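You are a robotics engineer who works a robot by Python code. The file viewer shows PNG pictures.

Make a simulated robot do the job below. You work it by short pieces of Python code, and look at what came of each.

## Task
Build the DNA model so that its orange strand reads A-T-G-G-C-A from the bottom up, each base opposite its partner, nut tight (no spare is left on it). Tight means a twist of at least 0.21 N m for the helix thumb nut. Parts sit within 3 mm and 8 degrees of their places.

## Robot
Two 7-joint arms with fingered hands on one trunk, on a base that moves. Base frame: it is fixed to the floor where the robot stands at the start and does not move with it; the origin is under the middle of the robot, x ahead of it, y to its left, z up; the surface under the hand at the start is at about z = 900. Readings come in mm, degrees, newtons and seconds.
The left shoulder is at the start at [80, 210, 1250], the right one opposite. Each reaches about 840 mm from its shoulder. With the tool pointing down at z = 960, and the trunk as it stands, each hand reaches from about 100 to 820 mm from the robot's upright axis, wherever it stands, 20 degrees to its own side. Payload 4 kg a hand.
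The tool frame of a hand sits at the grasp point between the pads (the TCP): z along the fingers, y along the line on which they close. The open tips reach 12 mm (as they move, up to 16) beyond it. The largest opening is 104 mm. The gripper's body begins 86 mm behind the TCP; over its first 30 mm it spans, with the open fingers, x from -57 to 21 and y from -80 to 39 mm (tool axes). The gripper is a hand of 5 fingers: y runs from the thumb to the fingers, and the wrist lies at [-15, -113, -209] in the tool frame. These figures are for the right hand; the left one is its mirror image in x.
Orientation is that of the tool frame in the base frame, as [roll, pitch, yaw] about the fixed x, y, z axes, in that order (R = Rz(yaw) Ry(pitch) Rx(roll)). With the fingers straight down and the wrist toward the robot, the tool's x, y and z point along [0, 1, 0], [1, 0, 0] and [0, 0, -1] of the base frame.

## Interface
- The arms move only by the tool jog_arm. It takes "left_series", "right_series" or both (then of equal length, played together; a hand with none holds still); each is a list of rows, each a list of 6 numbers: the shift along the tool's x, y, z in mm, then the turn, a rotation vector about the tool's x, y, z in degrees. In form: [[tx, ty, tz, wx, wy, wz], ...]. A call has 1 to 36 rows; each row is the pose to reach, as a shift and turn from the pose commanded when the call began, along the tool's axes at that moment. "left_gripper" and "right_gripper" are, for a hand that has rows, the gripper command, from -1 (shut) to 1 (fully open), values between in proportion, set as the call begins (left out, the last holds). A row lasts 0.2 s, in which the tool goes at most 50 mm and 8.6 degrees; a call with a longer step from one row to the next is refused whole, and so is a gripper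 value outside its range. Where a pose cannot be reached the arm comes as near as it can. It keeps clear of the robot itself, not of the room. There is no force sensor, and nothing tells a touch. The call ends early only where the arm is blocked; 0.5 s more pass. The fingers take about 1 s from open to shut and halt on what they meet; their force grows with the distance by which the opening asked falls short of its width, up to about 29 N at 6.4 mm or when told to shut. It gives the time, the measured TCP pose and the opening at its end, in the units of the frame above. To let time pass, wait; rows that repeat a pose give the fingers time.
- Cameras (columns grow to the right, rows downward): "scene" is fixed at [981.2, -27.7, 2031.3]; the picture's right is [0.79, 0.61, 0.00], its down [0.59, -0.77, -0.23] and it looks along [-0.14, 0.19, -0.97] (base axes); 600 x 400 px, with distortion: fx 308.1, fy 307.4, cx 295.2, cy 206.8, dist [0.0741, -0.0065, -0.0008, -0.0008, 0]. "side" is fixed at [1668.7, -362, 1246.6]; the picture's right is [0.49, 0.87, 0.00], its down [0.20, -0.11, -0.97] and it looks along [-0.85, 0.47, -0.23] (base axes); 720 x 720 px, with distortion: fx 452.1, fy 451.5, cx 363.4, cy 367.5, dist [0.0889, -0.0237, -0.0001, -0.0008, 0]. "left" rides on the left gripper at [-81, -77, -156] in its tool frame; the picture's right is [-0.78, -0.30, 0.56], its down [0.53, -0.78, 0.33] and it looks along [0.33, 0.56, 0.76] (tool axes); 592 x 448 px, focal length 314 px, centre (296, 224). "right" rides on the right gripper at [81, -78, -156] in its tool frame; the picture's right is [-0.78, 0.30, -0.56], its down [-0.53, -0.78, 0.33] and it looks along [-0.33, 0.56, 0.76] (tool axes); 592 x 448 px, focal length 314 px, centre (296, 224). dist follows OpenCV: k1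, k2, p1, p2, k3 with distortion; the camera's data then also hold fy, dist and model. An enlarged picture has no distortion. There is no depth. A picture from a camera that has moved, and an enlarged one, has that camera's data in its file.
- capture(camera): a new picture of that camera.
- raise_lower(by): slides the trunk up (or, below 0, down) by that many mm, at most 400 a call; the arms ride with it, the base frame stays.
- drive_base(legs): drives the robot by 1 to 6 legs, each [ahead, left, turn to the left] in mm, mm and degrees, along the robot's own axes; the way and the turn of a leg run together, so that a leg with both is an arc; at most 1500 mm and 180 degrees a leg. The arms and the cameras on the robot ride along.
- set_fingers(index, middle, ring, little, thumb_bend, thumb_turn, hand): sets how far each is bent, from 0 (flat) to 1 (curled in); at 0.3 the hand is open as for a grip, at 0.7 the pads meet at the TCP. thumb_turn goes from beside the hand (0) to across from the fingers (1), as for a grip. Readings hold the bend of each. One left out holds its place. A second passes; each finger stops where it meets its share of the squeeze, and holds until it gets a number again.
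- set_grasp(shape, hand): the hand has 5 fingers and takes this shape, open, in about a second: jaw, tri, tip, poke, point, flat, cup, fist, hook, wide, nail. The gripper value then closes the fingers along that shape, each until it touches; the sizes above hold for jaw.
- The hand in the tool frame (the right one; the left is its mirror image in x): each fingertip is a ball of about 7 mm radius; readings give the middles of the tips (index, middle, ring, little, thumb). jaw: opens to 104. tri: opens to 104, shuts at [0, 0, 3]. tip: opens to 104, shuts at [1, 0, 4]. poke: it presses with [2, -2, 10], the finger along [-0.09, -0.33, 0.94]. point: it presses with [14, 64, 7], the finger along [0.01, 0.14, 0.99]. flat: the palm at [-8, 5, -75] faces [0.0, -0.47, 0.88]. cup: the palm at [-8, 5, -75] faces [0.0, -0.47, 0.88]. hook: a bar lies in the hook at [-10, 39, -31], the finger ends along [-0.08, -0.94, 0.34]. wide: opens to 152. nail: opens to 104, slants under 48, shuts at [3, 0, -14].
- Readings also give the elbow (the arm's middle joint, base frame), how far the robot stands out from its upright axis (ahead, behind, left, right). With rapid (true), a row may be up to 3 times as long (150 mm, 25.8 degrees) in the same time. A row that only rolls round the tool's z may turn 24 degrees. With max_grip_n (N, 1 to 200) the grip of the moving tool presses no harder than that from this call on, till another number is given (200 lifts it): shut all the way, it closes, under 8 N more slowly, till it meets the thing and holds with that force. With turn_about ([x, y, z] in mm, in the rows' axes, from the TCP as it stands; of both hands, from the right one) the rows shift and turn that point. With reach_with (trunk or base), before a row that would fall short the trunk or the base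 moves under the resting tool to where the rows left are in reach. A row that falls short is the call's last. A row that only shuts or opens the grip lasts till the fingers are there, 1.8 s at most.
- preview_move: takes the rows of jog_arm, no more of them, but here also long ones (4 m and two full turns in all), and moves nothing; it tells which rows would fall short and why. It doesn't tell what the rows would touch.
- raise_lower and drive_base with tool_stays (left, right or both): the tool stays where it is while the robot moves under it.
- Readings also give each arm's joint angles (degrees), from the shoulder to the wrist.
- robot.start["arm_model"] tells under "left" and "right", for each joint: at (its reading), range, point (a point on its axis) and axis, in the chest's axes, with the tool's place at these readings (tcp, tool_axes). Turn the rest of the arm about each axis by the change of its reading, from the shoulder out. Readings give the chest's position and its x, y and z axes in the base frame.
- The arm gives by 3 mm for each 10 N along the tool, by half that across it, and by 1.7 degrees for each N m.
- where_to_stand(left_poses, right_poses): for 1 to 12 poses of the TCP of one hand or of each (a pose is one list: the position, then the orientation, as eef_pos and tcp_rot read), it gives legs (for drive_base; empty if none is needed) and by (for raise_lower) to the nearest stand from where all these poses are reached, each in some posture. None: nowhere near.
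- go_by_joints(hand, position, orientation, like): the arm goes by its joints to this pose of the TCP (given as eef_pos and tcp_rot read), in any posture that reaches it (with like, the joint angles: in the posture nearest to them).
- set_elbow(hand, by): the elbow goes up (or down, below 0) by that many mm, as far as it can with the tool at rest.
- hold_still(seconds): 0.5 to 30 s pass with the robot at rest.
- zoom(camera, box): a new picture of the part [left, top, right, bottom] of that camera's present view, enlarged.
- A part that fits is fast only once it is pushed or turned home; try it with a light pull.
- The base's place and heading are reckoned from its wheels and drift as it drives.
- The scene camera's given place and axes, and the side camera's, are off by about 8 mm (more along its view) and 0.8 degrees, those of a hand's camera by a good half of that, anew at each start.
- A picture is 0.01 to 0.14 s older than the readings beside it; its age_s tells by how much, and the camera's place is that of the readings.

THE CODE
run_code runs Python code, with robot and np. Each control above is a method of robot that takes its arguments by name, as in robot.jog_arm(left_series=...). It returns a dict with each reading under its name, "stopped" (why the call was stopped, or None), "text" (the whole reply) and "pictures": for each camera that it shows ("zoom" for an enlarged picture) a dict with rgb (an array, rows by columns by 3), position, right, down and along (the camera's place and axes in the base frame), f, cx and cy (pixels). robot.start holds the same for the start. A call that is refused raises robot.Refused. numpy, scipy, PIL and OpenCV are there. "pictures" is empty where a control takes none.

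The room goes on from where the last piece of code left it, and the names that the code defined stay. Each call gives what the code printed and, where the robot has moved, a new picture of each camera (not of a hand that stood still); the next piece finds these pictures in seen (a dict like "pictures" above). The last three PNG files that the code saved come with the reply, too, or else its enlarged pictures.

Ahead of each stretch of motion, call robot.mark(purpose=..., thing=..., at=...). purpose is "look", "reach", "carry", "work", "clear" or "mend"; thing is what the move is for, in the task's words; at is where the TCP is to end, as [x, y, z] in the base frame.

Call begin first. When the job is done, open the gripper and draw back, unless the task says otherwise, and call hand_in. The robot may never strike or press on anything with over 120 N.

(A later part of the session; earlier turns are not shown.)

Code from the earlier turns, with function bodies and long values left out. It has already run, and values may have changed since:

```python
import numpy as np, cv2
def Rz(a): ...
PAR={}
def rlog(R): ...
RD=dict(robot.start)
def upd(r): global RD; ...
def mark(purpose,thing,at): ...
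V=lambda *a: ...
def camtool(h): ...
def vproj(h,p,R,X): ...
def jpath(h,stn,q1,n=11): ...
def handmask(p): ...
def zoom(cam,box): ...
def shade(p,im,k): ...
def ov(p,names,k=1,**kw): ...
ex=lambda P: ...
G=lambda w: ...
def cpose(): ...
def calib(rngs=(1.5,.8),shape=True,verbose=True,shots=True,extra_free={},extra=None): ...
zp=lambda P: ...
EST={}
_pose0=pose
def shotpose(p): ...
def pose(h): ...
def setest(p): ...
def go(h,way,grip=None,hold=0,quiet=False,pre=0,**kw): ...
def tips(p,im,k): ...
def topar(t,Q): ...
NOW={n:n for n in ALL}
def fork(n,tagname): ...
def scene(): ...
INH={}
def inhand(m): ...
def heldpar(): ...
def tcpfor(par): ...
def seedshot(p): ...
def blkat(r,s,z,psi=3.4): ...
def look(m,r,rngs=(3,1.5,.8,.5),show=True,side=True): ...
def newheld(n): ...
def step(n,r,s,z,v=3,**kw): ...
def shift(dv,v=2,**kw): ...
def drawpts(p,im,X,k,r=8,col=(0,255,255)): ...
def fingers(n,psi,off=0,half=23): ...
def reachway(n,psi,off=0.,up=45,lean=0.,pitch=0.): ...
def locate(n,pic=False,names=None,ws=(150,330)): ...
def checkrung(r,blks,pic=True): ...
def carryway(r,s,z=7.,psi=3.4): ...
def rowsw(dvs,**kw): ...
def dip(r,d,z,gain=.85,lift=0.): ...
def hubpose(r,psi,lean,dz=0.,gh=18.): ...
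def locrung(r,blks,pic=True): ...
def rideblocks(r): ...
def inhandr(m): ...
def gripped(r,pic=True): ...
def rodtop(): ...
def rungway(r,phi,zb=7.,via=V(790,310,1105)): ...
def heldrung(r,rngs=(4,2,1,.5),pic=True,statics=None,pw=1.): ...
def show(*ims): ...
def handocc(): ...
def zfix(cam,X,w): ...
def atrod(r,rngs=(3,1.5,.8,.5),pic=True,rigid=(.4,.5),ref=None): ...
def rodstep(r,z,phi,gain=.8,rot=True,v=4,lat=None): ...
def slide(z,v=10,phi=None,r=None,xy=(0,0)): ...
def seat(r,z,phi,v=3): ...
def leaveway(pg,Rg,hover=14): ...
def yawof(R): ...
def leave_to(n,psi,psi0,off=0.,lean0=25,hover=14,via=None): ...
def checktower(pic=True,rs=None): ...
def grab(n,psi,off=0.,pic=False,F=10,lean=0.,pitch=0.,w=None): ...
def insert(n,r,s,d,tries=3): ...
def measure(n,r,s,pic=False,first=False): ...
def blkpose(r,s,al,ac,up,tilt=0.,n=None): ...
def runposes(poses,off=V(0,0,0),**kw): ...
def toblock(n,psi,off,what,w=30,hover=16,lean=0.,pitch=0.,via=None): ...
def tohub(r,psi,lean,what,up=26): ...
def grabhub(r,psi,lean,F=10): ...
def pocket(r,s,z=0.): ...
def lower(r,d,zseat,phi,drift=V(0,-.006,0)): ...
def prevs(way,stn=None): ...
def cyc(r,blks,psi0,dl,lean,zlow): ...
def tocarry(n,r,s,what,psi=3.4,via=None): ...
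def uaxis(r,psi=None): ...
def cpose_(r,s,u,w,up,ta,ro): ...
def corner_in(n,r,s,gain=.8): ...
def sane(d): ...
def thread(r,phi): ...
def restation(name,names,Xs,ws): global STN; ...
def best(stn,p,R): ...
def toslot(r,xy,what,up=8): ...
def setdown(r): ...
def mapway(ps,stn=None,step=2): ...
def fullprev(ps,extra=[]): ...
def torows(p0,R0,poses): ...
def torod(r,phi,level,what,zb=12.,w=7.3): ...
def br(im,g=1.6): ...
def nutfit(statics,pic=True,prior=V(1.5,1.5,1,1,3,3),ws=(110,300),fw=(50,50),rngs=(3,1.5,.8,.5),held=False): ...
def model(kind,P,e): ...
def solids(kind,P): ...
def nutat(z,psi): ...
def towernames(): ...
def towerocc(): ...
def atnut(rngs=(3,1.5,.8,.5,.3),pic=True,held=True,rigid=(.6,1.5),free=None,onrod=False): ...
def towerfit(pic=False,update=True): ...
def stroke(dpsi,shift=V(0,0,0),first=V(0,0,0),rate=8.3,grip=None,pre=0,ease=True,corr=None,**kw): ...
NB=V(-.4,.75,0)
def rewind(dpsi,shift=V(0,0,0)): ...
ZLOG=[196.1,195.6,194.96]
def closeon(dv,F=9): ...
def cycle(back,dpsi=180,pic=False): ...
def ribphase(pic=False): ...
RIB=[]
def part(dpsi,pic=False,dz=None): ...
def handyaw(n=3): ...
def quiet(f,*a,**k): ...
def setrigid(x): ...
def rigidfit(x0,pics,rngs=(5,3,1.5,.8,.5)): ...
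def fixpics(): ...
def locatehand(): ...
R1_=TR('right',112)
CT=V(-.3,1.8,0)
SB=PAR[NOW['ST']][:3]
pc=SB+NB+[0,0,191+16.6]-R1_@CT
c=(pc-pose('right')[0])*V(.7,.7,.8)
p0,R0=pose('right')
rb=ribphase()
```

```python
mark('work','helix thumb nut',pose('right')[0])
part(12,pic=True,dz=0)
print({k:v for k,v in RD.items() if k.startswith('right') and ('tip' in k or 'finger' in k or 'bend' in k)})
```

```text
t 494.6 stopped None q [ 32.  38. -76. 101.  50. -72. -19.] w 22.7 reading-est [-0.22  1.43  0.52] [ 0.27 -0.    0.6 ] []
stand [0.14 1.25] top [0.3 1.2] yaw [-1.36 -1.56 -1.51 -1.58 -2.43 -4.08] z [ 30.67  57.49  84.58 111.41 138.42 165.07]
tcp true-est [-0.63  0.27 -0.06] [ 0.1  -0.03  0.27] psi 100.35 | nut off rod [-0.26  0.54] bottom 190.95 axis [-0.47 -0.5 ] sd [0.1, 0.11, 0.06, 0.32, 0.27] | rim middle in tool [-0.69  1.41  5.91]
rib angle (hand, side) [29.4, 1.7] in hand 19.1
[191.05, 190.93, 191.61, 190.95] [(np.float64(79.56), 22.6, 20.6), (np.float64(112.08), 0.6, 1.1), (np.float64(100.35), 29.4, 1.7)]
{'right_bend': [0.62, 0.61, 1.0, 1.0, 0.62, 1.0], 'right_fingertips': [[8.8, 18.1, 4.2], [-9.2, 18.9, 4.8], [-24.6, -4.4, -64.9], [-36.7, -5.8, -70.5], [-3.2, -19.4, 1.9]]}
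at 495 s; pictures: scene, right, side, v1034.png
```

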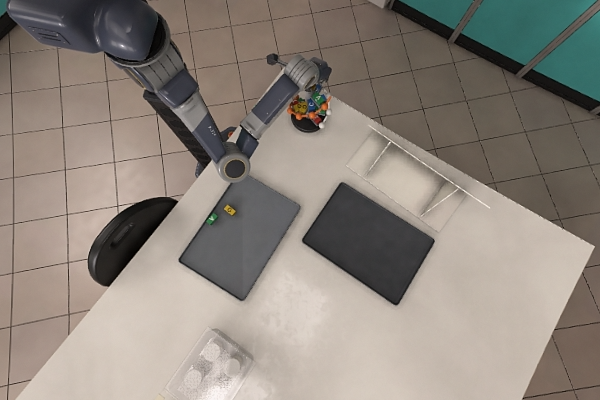

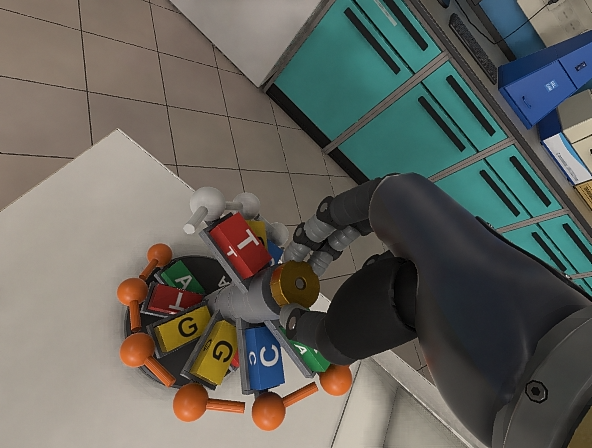

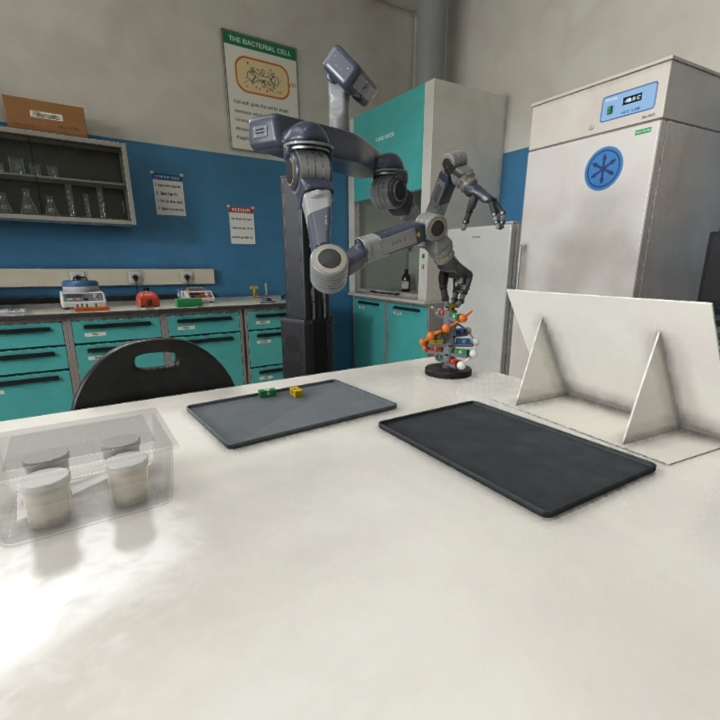

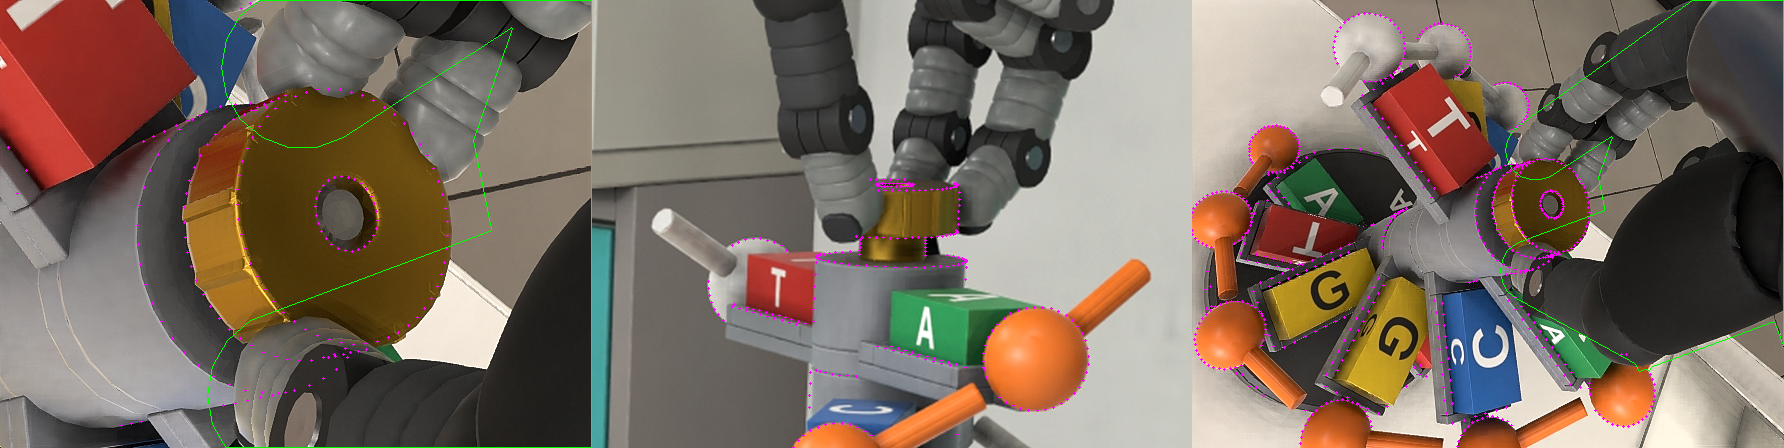

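```python
quiet(towerfit);a1,s1=quiet(handyaw);print(a1,s1)
print(RD['right_joint angles'],RD['right_fingertips'])
r=robot.capture(camera='right');print(r['text'][:1500])
```

```text
[ 100.44  636.22  502.53 1108.2 ] [0.01 0.   0.01 0.01]
[31.5, 37.8, -75.5, 100.9, 50.1, -71.9, -19.2] [[8.8, 18.1, 4.2], [-9.2, 18.9, 4.8], [-24.6, -4.4, -64.9], [-36.7, -5.8, -70.5], [-3.2, -19.4, 1.9]]
taken
at 495 s; pictures: 1965_zoom.png, 1966_zoom.png, 1967_zoom.png
```

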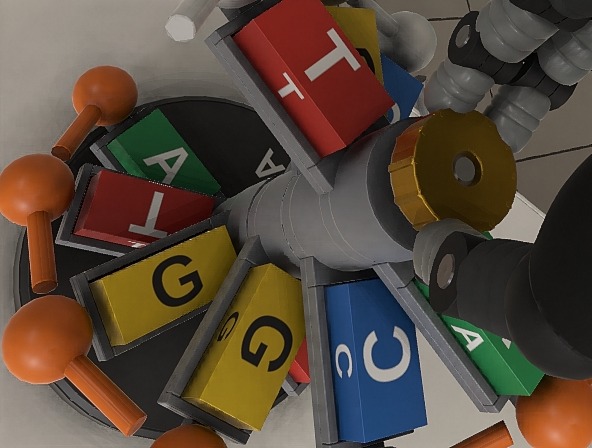

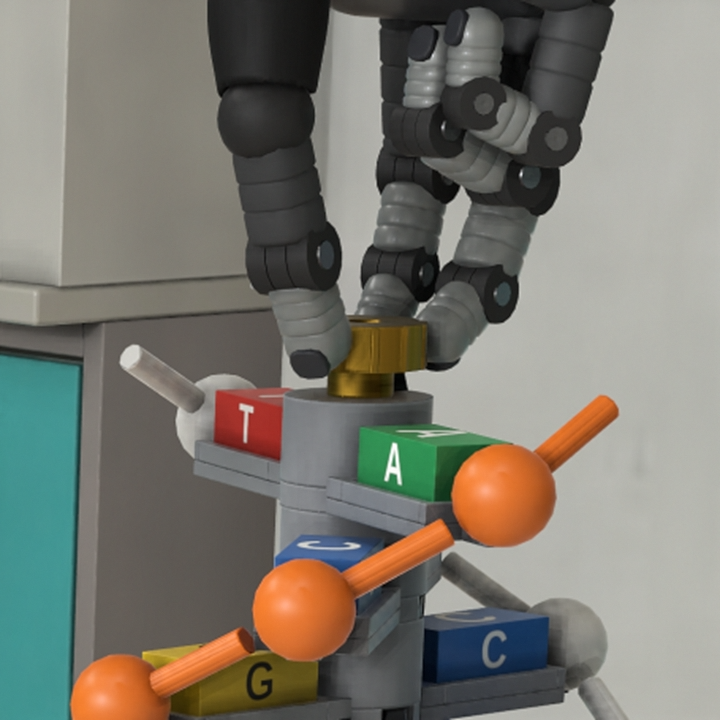

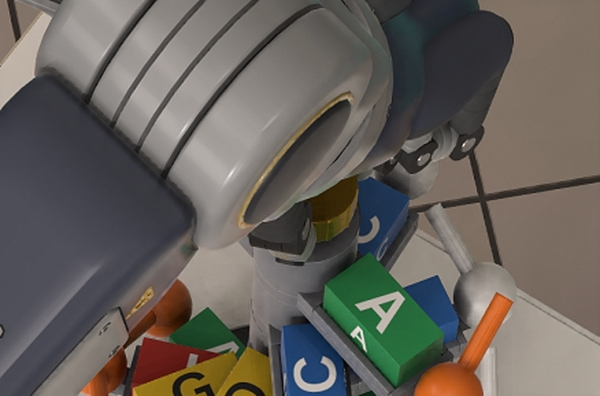

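```python
part(8,pic=True,dz=0)
print(RD['right_fingertips'],RD['right_bend'])
a2,s2=quiet(handyaw);print(a2,s2,a2-a1)
```

```text
t 495.5 stopped None q [ 32.  35. -76. 104.  42. -72. -10.] w 22.7 reading-est [0.87 1.31 0.5 ] [-0.    0.23  0.04] []
stand [0.12 1.25] top [0.28 1.21] yaw [-1.33 -1.57 -1.52 -1.59 -2.52 -4.25] z [ 30.44  57.48  84.58 111.39 138.42 165.06]
tcp true-est [0.25 0.12 0.13] [-0.18  0.21 -0.02] psi 92.42 | nut off rod [-0.25  0.48] bottom 190.95 axis [-0.49 -0.44] sd [0.1, 0.11, 0.06, 0.32, 0.26] | rim middle in tool [-0.5   1.4   6.01]
rib angle (hand, side) [25.2, 27.7] in hand 22.8
[190.93, 191.61, 190.95, 190.95] [(np.float64(112.08), 0.6, 1.1), (np.float64(100.35), 29.4, 1.7), (np.float64(92.42), 25.2, 27.7)]
[[10.1, 17.9, 4.4], [-8.1, 19.1, 4.0], [-25.1, -3.4, -65.6], [-37.0, -5.4, -71.1], [-3.2, -19.4, 1.9]] [0.62, 0.61, 1.0, 1.0, 0.62, 1.0]
[  92.41  636.28  502.75 1108.21] [0.   0.   0.01 0.01] [-8.03  0.06  0.21  0.  ]
at 495 s; pictures: scene, right, side, v1065.png
```

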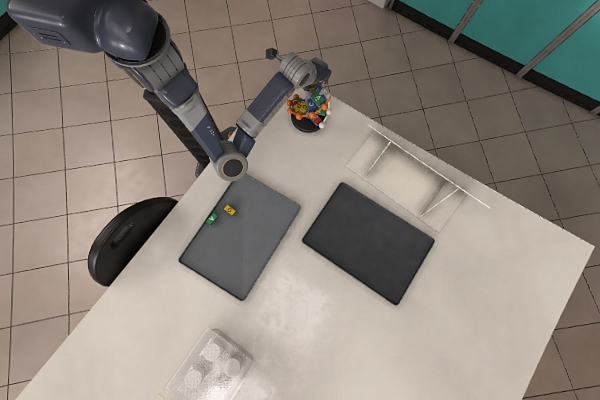

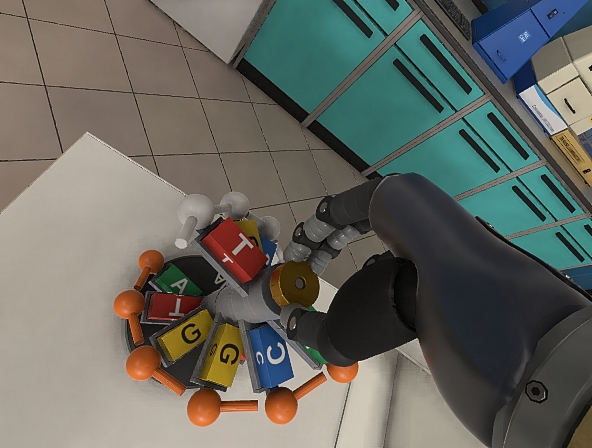

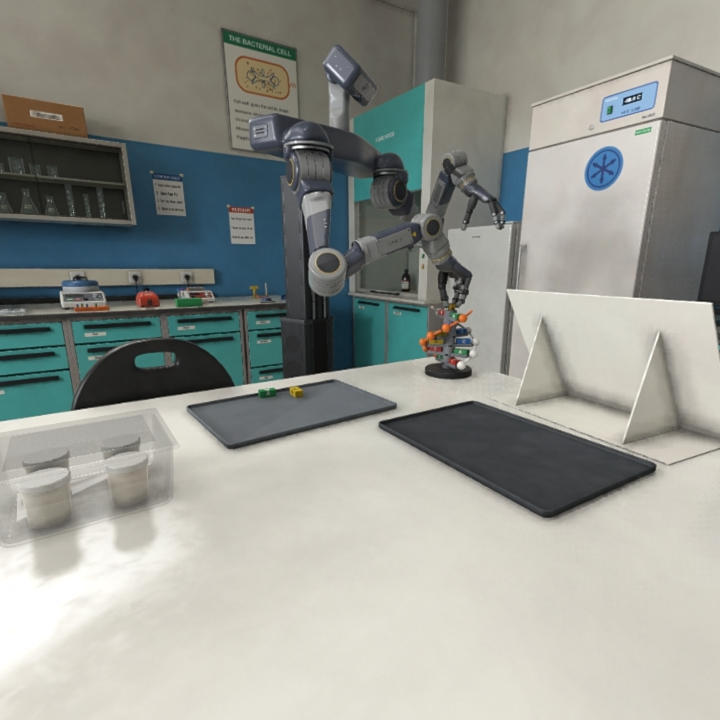

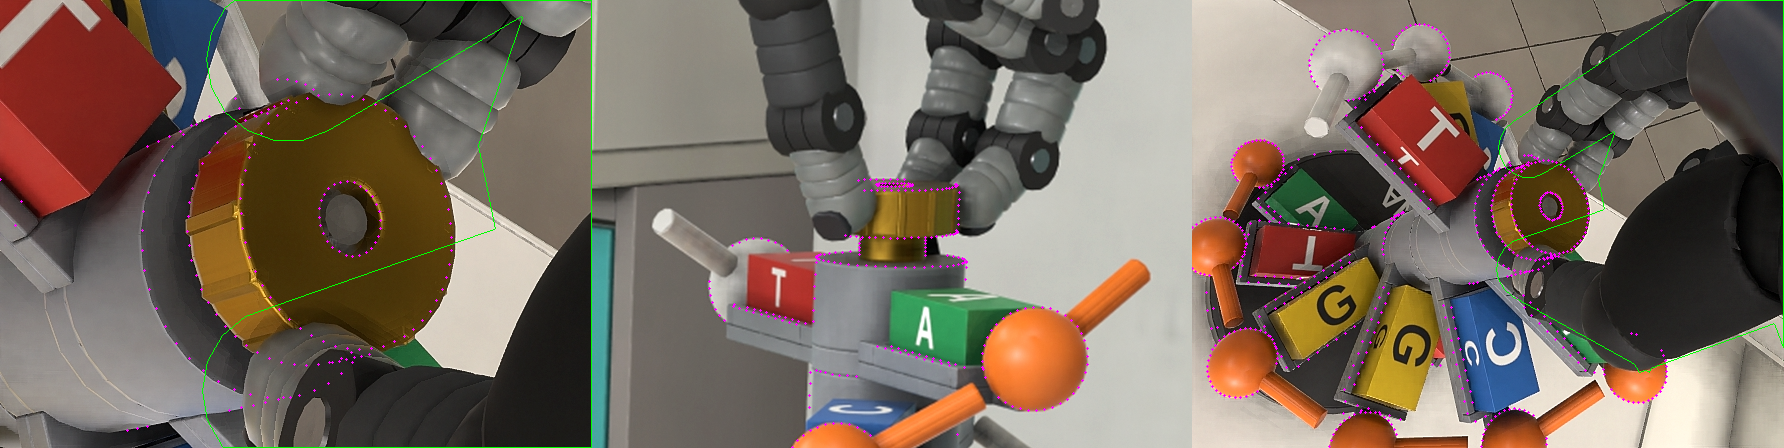

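```python
part(14,pic=True,dz=0)
print(RD['right_fingertips'],RD['right_bend'])
a3,s3=quiet(handyaw);print(a3,s3,a3-a2)
```

```text
t 496.6 stopped None q [ 31.  30. -76. 107.  28. -75.   5.] w 22.3 reading-est [0.29 1.89 2.01] [0.15 0.06 0.08] []
stand [0.11 1.28] top [0.27 1.25] yaw [-1.44 -1.58 -1.37 -1.6  -2.54 -4.27] z [ 30.53  57.48  84.59 111.4  138.41 165.03]
tcp true-est [-0.77  0.02  0.64] [-0.    0.06 -0.02] psi 78.39 | nut off rod [-0.26  0.47] bottom 190.93 axis [-0.34 -0.17] sd [0.1, 0.11, 0.05, 0.31, 0.24] | rim middle in tool [-1.32  1.58  6.54]
rib angle (hand, side) [24.5, 25.7] in hand 6.1
[191.61, 190.95, 190.95, 190.93] [(np.float64(100.35), 29.4, 1.7), (np.float64(92.42), 25.2, 27.7), (np.float64(78.39), 24.5, 25.7)]
[[9.3, 18.2, 3.9], [-8.9, 18.1, 3.1], [-25.1, -3.4, -65.6], [-37.0, -5.4, -71.1], [2.4, -19.0, 3.6]] [0.62, 0.62, 1.0, 1.0, 0.61, 1.0]
[  78.38  635.09  502.89 1108.79] [0. 0. 0. 0.] [-14.02  -1.19   0.15   0.59]
at 497 s; pictures: scene, right, side, v1083.png
```

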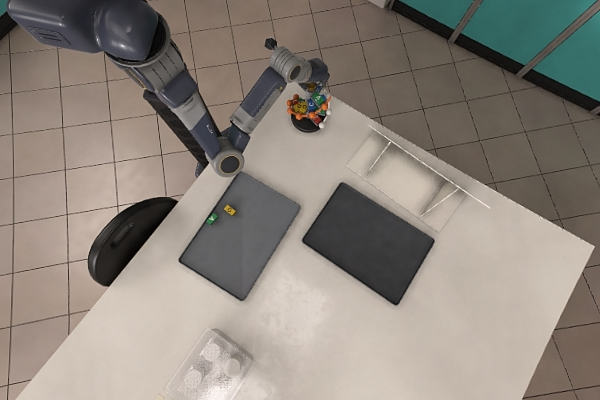

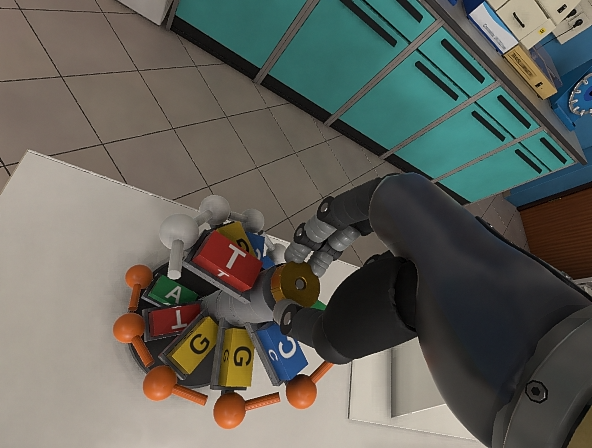

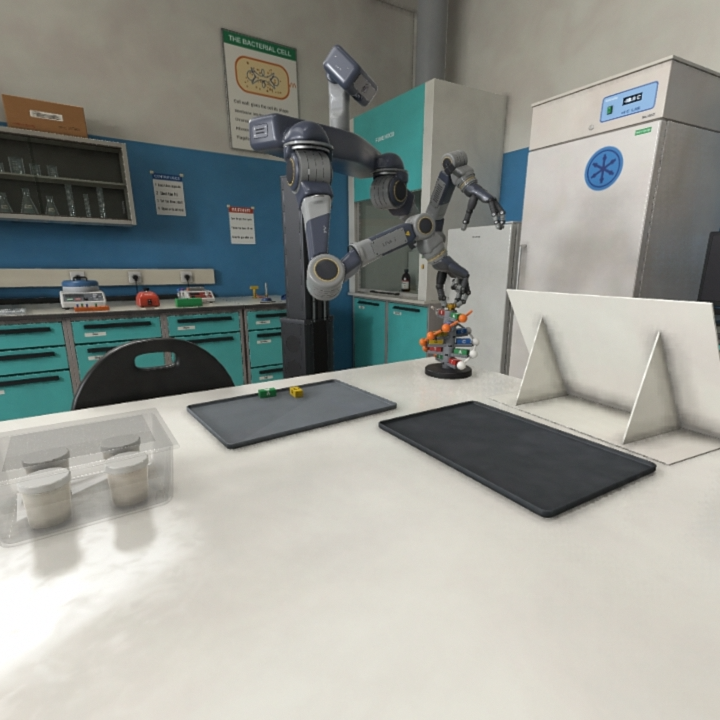

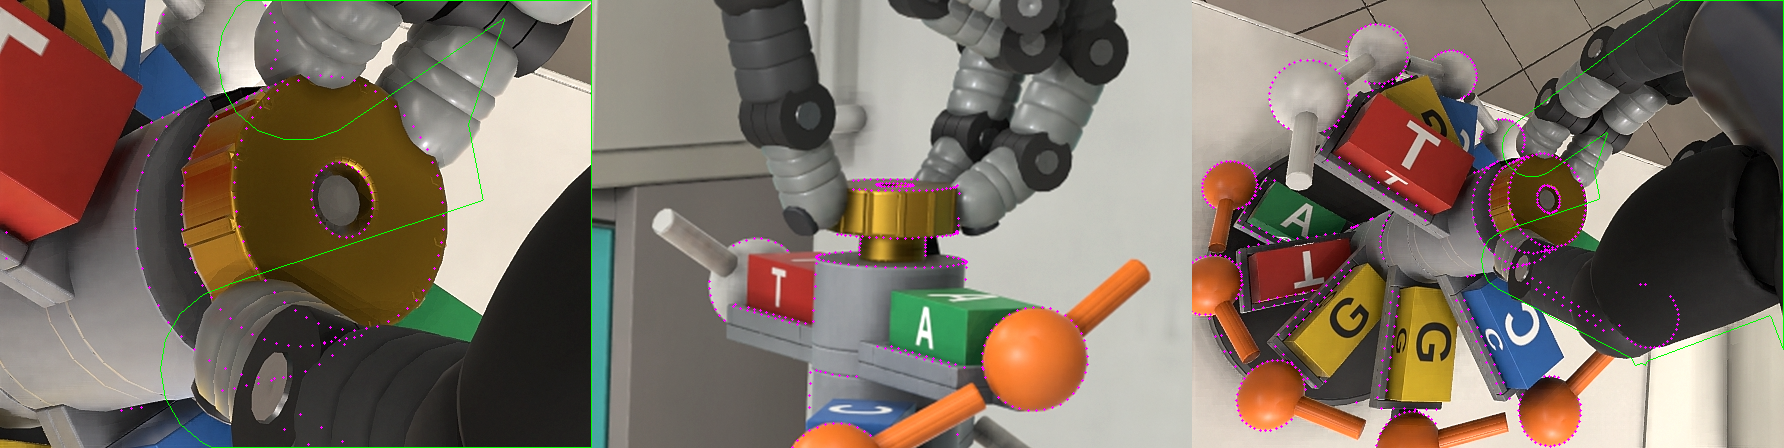

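```python
def part2(dpsi,dz=0,pic=True,**kw):
    stroke(-dpsi,shift=V(0,0,dz),**kw);towerfit();d,pp=atnut(held=False,onrod=True,pic=pic);ZLOG.append(round(float(d[2]),2));rb=ribphase();RIB.append((round(yawof(pose('right')[1])%360,2),*rb));print(ZLOG[-4:],RIB[-3:])
    print(RD['right_fingertips'],RD['right_bend'])
    a,s=quiet(handyaw);print(a,s);return a
a4=part2(12,dz=-1.0,grip=-1,pre=1,max_grip_n=28)
print(a4-a3)
```

```text
t 497.7 stopped None q [ 28.  27. -76. 109.  16. -78.  19.] w 21.2 reading-est [0.78 0.99 1.9 ] [ 0.09 -0.23  0.31] []
stand [0.1  1.29] top [0.27 1.29] yaw [-1.41 -1.6  -1.44 -1.6  -2.59 -4.41] z [ 30.4   57.48  84.59 111.38 138.41 165.03]
tcp true-est [-1.12  0.55  0.64] [-0.13 -0.19  0.05] psi 66.43 | nut off rod [-0.23  0.52] bottom 190.90 axis [-0.38 -0.13] sd [0.1, 0.11, 0.05, 0.31, 0.24] | rim middle in tool [-2.54  1.79  6.17]
rib angle (hand, side) [17.0, 18.0] in hand 10.6
[190.95, 190.95, 190.93, 190.9] [(np.float64(92.42), 25.2, 27.7), (np.float64(78.39), 24.5, 25.7), (np.float64(66.43), 17.0, 18.0)]
[[9.2, 16.9, 3.0], [-11.8, 18.1, 3.4], [-25.1, -3.4, -65.6], [-37.0, -5.4, -71.1], [-1.5, -18.4, 1.7]] [0.63, 0.62, 1.0, 1.0, 0.62, 1.0]
[  66.42  633.59  503.64 1108.46] [0.   0.   0.   0.01]
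[-11.96  -1.5    0.75  -0.34]
at 498 s; pictures: scene, right, side, v1101.png
```

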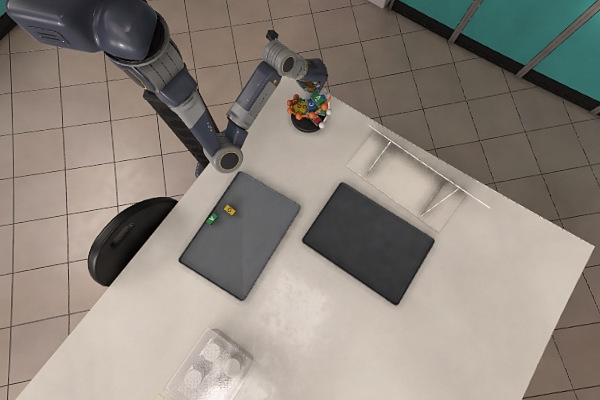

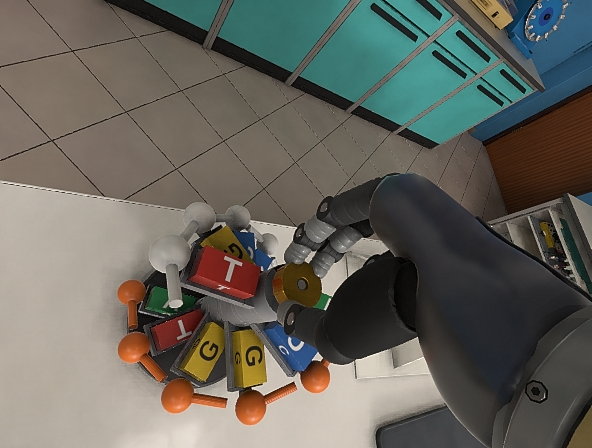

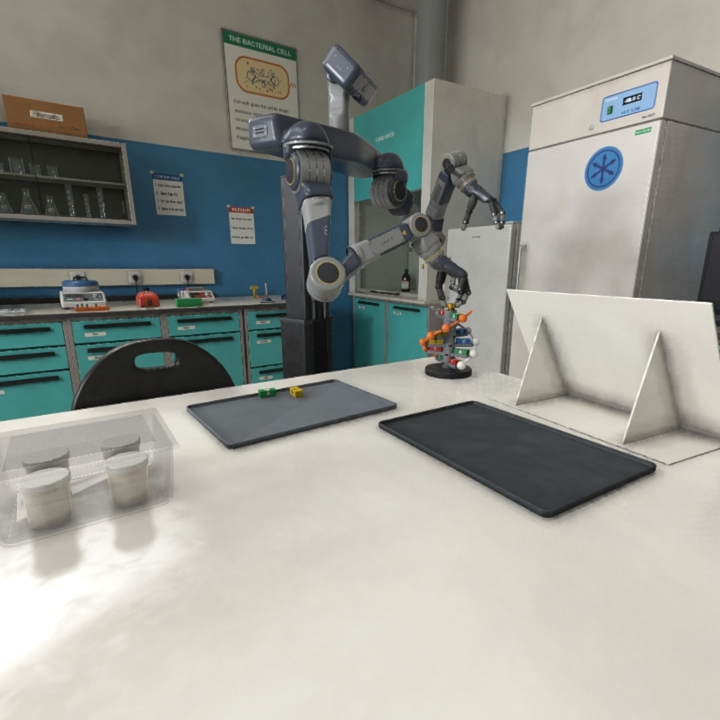

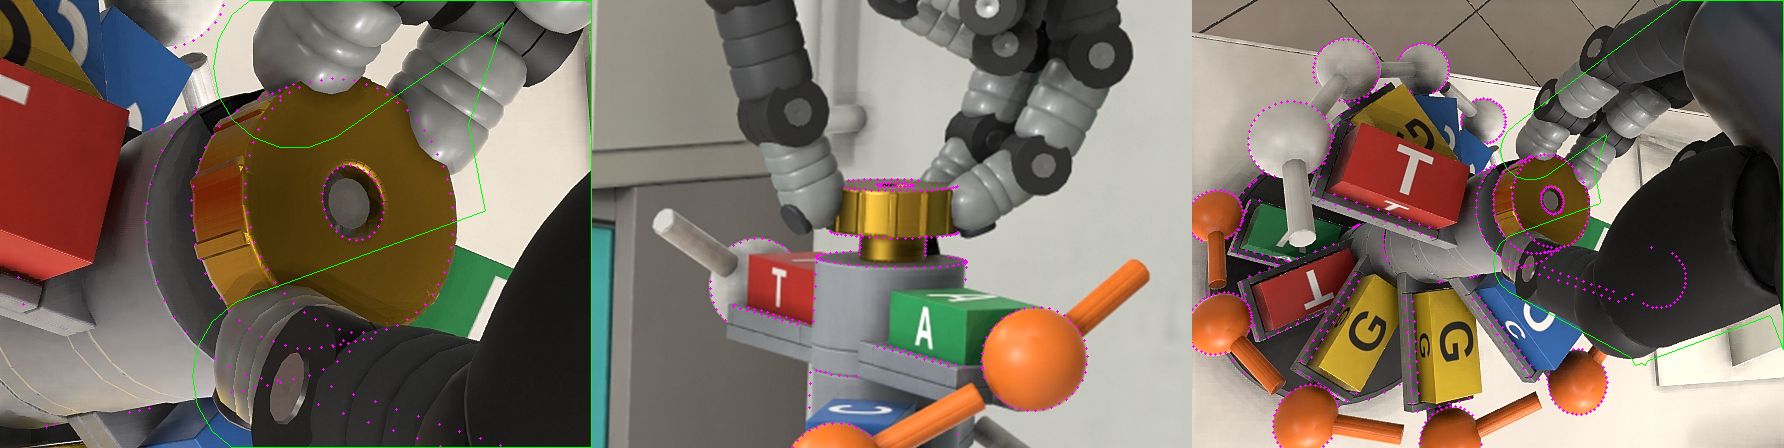

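```python
def twist(angs,first=V(0,0,0),pic=True,**kw):
    p0,R0=pose('right');c=p0+R0@CT+first;ps=[]
    for a in angs:
        R=Rz(-a)@R0;ps.append((c-R@CT,R))
    r=upd(robot.jog_arm(right_series=torows(p0,R0,ps),**kw));EST.update(p=ps[-1][0],R=ps[-1][1],t=RD['t'])
    print('t',RD['t'],'stopped',r['stopped'],'q',np.round(RD['right_joint angles']),'w',RD['right_width'],[l for l in r['text'].split('\n') if 'short' in l])
    towerfit();d,pp=atnut(held=False,onrod=True,pic=pic);ZLOG.append(round(float(d[2]),2));rb=ribphase();RIB.append((round(yawof(pose('right')[1])%360,2),*rb));print(ZLOG[-4:],RIB[-3:])
    print(RD['right_fingertips'],RD['right_bend'])
    a,s=quiet(handyaw);print(a,s);return a
p,R=pose('right');dv=R@V(-2.1,0,0)+V(0,0,-.8);print(dv)
a5=twist([1,8,19,24],first=dv,rapid=True)
print(a5-a4)
```

```text
[ 1.92 -0.84 -0.79]
t 498.8 stopped None q [ 16.  24. -71. 108.  -2. -88.  44.] w 21.0 []
stand [0.11 1.31] top [0.29 1.33] yaw [-1.51 -1.67 -1.5  -1.64 -2.77 -4.69] z [ 30.43  57.47  84.57 111.42 138.37 165.01]
tcp true-est [-1.71  1.82  0.49] [0.45 0.33 0.39] psi 42.80 | nut off rod [-0.18  0.39] bottom 190.90 axis [-0.62  0.27] sd [0.11, 0.11, 0.06, 0.34, 0.27] | rim middle in tool [-3.07  1.89  5.89]
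rib angle (hand, side) [2.3, 3.3] in hand 19.5
[190.95, 190.93, 190.9, 190.9] [(np.float64(78.39), 24.5, 25.7), (np.float64(66.43), 17.0, 18.0), (np.float64(42.8), 2.3, 3.3)]
[[9.9, 15.7, 3.4], [-9.1, 19.7, 4.4], [-25.1, -3.4, -65.6], [-37.0, -5.4, -71.1], [-3.4, -17.9, 1.9]] [0.64, 0.61, 1.0, 1.0, 0.62, 1.0]
[  42.86  633.28  505.01 1108.27] [0.   0.   0.01 0.  ]
[-23.56  -0.31   1.37  -0.18]
at 499 s; pictures: scene, right, side, v1119.png
```

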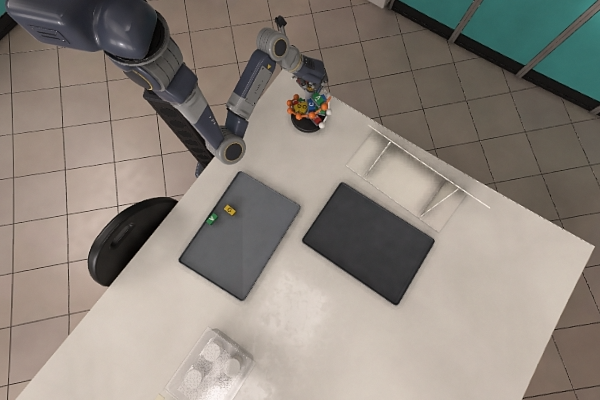

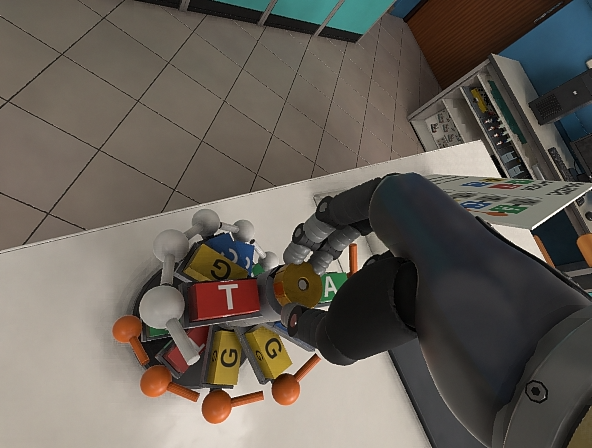

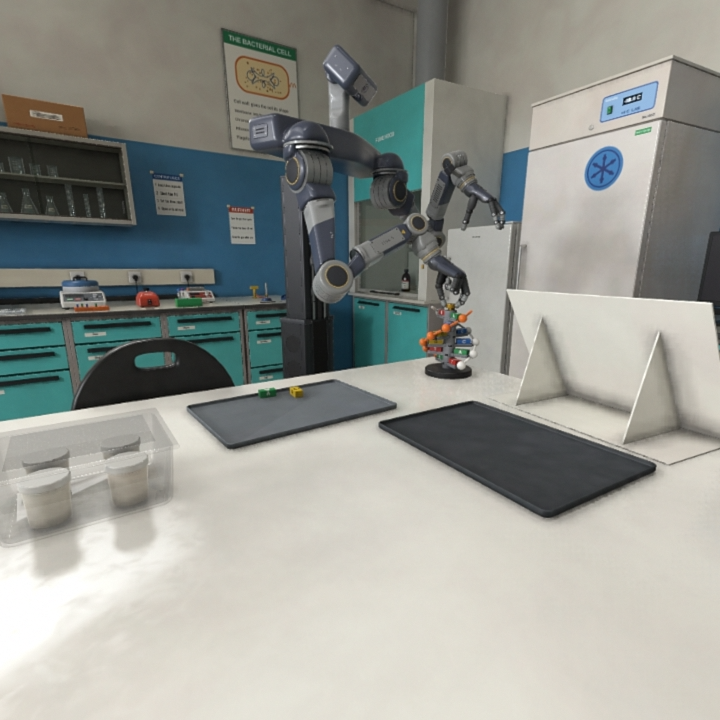

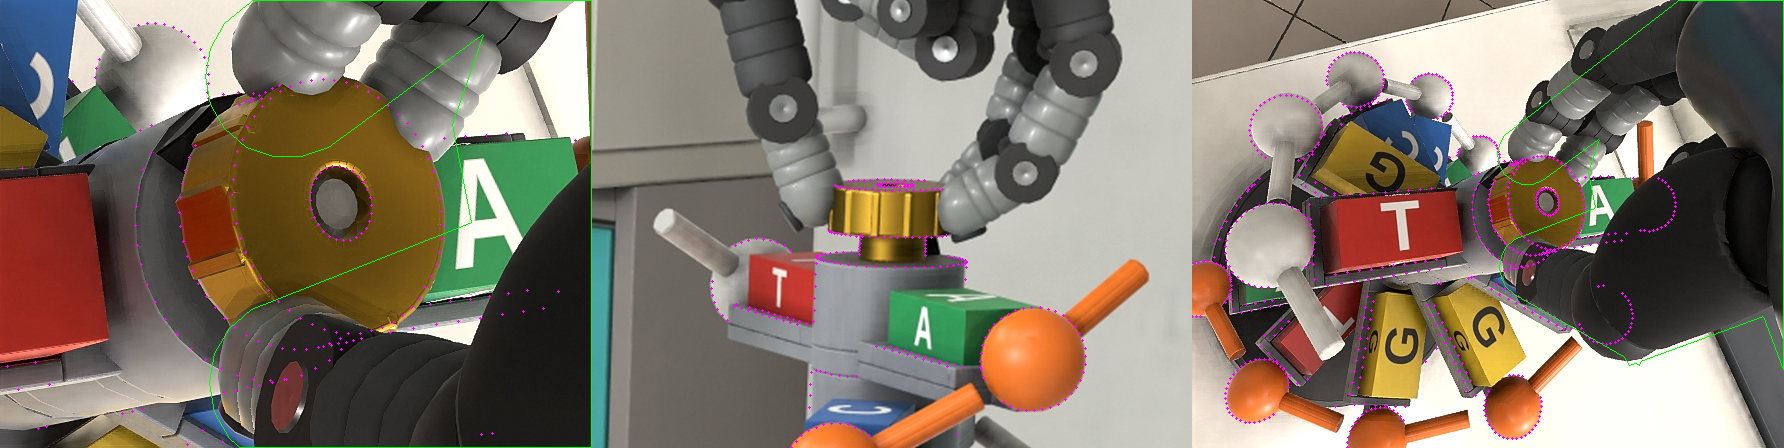

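```python
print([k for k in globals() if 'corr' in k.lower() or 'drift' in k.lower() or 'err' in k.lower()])
for j in robot.start['arm_model']['right']['joints'] if 'joints' in robot.start['arm_model']['right'] else [robot.start['arm_model']['right']]: print(j)
print(RD['right_joint angles'])
print(RIB)
p,R=pose('right');print(p,RD['right_eef_pos'] if 'right_eef_pos' in RD else [k for k in RD])
```

```text
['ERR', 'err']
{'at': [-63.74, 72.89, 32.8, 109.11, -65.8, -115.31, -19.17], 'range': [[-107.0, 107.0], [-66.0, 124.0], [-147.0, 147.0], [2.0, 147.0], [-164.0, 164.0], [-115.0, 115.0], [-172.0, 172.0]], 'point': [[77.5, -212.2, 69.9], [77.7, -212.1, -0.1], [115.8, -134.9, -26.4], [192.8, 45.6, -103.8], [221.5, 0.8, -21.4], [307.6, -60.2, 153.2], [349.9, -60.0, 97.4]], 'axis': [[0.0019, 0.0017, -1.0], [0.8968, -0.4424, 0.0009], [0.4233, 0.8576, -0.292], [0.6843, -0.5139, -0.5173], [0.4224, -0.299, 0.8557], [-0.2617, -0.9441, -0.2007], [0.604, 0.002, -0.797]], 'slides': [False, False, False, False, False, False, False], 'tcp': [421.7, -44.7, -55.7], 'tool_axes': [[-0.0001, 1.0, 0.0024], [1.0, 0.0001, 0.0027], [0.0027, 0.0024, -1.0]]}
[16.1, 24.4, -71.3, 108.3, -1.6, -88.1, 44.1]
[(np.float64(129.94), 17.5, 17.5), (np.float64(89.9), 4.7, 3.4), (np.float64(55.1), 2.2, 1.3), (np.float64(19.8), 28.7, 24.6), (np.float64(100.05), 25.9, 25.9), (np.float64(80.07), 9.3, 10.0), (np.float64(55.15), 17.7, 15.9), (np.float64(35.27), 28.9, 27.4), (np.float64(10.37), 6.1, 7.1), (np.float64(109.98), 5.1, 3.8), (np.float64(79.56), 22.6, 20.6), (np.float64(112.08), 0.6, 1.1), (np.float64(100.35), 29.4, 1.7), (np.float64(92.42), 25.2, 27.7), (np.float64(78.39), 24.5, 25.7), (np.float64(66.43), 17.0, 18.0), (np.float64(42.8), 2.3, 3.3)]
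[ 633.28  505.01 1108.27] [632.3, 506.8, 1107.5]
at 499 s; pictures: none, as the robot has not moved
```

```python
quiet(towerfit);a,_=quiet(handyaw);pa,Ra=pose('right')
mark('clear','helix thumb nut',pa)
go('right',[],grip=G(52),pre=1)
towerfit();b,_=quiet(handyaw);pb,Rb=pose('right')
print('before',a,'after',b,'spring-back',b-a,'rot',np.degrees(rlog(Rb@Ra.T)),'shift in tool',Ra.T@(pb-pa))
print(RD['right_width'],RD['right_fingertips']);ribphase();d,pp=atnut(held=False,onrod=True,pic=True)
```

```text
right t 500.5 tcp [ 633.26  505.01 1108.25] psi 42.9 w 52.0 q [ 16  24 -71 108  -2 -88  45] elb [ 580  151 1176] chest [293.7, 293.7, 1453.3]
   rows 1 reading-target [ 4.38 -0.57 -1.85] [-0.09  0.01 -0.6 ]
stand [0.11 1.31] top [0.26 1.28] yaw [-1.51 -1.67 -1.52 -1.66 -2.64 -4.36] z [ 30.37  57.45  84.52 111.33 138.41 165.14]
before [  42.88  633.26  505.02 1108.25] after [  42.24  636.23  503.43 1106.43] spring-back [-0.64  2.97 -1.59 -1.82] rot [-0.2  -0.03 -0.67] shift in tool [-3.18  1.12  1.81]
52.0 [[8.6, 32.4, 2.5], [-9.5, 32.8, 4.2], [-25.0, -7.7, -55.9], [-35.6, -7.4, -62.8], [-0.9, -33.9, 2.8]]
rib angle (hand, side) [4.5, 4.1] in hand 22.3
tcp true-est [-0.    0.01  0.01] [-0.  0. -0.] psi 42.21 | nut off rod [-0.09  0.38] bottom 191.30 axis [-1.71  0.65] sd [0.09, 0.08, 0.05, 0.22, 0.23] | rim middle in tool [0.34 0.81 3.76]
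at 501 s; pictures: scene, right, side, v1156.png
```

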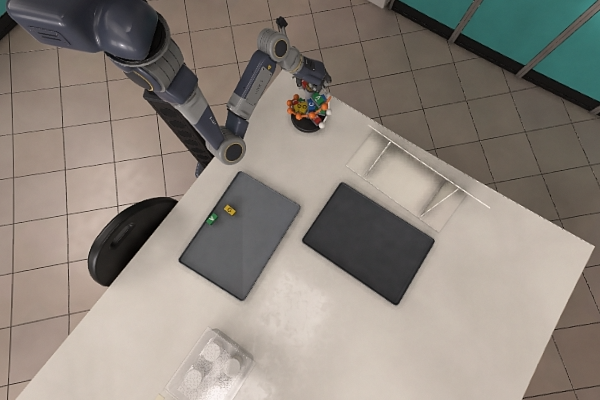

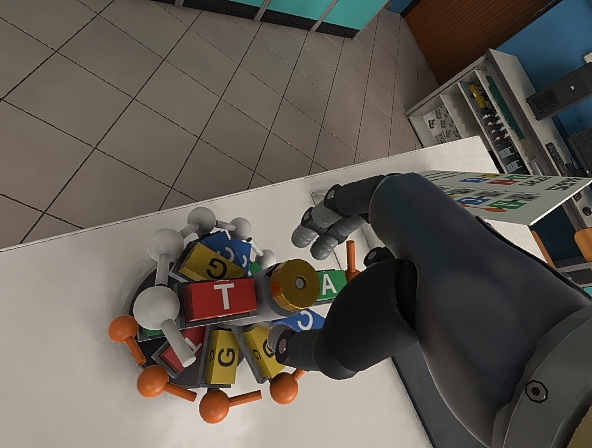

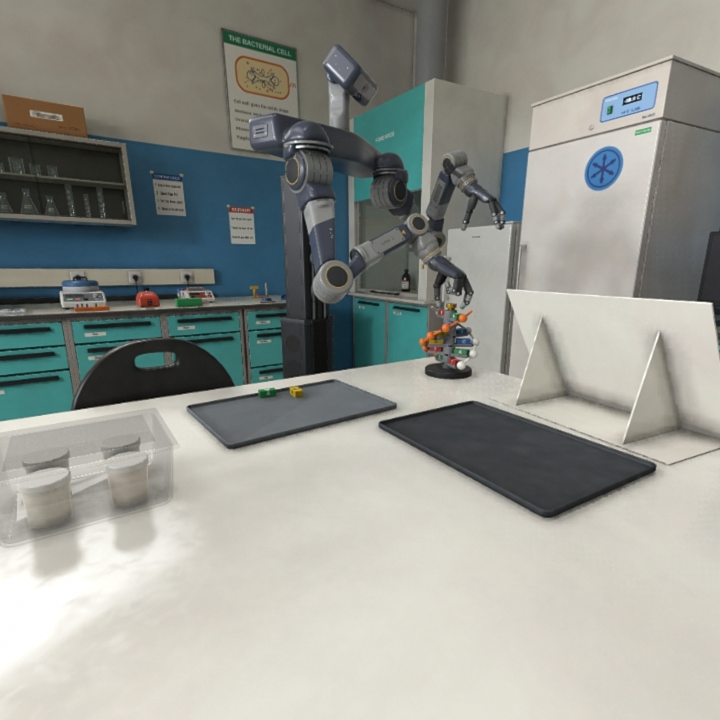

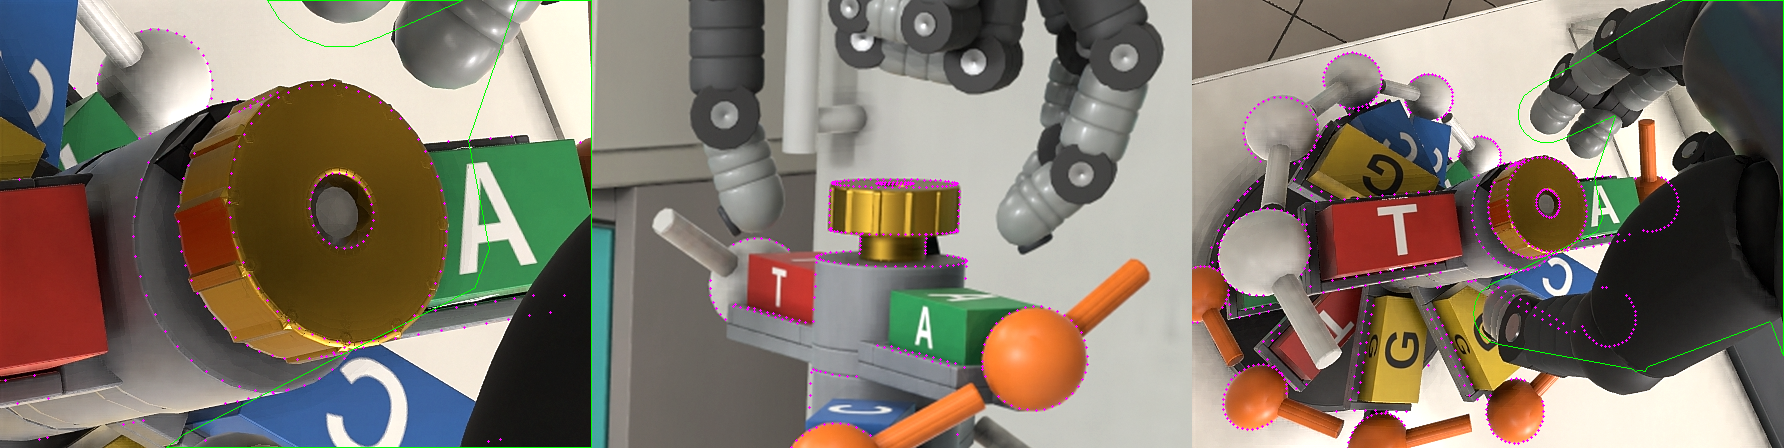

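```python
SB=PAR[NOW['ST']][:3];p,R=pose('right');dps=109.3-yawof(R);Rn=Rz(dps)@R
nutmid=p+R@(INH['t']+INH['Q'][:,2]*11.1);print(nutmid,SB+NB+[0,0,191.0+11.1])
want=nutmid-Rn@V(-.3,1.8,5.2);c=p+R@CT;nat=c-Rn@CT;sh=want-nat;print('shift',sh)
mark('reach','helix thumb nut',want)
stroke(dps,shift=sh,rate=16,rapid=True)
towerfit();d,pp=atnut(held=False,onrod=True,pic=True);ribphase()
```

```text
[ 636.6   504.25 1102.67] [ 636.62  504.49 1102.37]
shift [-1.17 -0.18  1.44]
t 502.2 stopped None q [ 30.  41. -75.  97.  58. -73. -29.] w 52.0 reading-est [1.52 0.57 1.43] [ 0.34 -0.19  0.09] []
stand [0.14 1.27] top [0.32 1.14] yaw [-1.36 -1.68 -1.57 -1.66 -2.67 -4.32] z [ 30.26  57.47  84.48 111.32 138.42 165.1 ]
tcp true-est [ 1.02 -0.   -0.57] [-0.01 -0.21  0.07] psi 109.37 | nut off rod [-0.22  0.68] bottom 191.12 axis [-0.43 -1.16] sd [0.08, 0.08, 0.05, 0.24, 0.23] | rim middle in tool [0.55 2.   4.8 ]
rib angle (hand, side) [4.3, 3.3] in hand 14.9
at 502 s; pictures: scene, right, side, v1171.png
```

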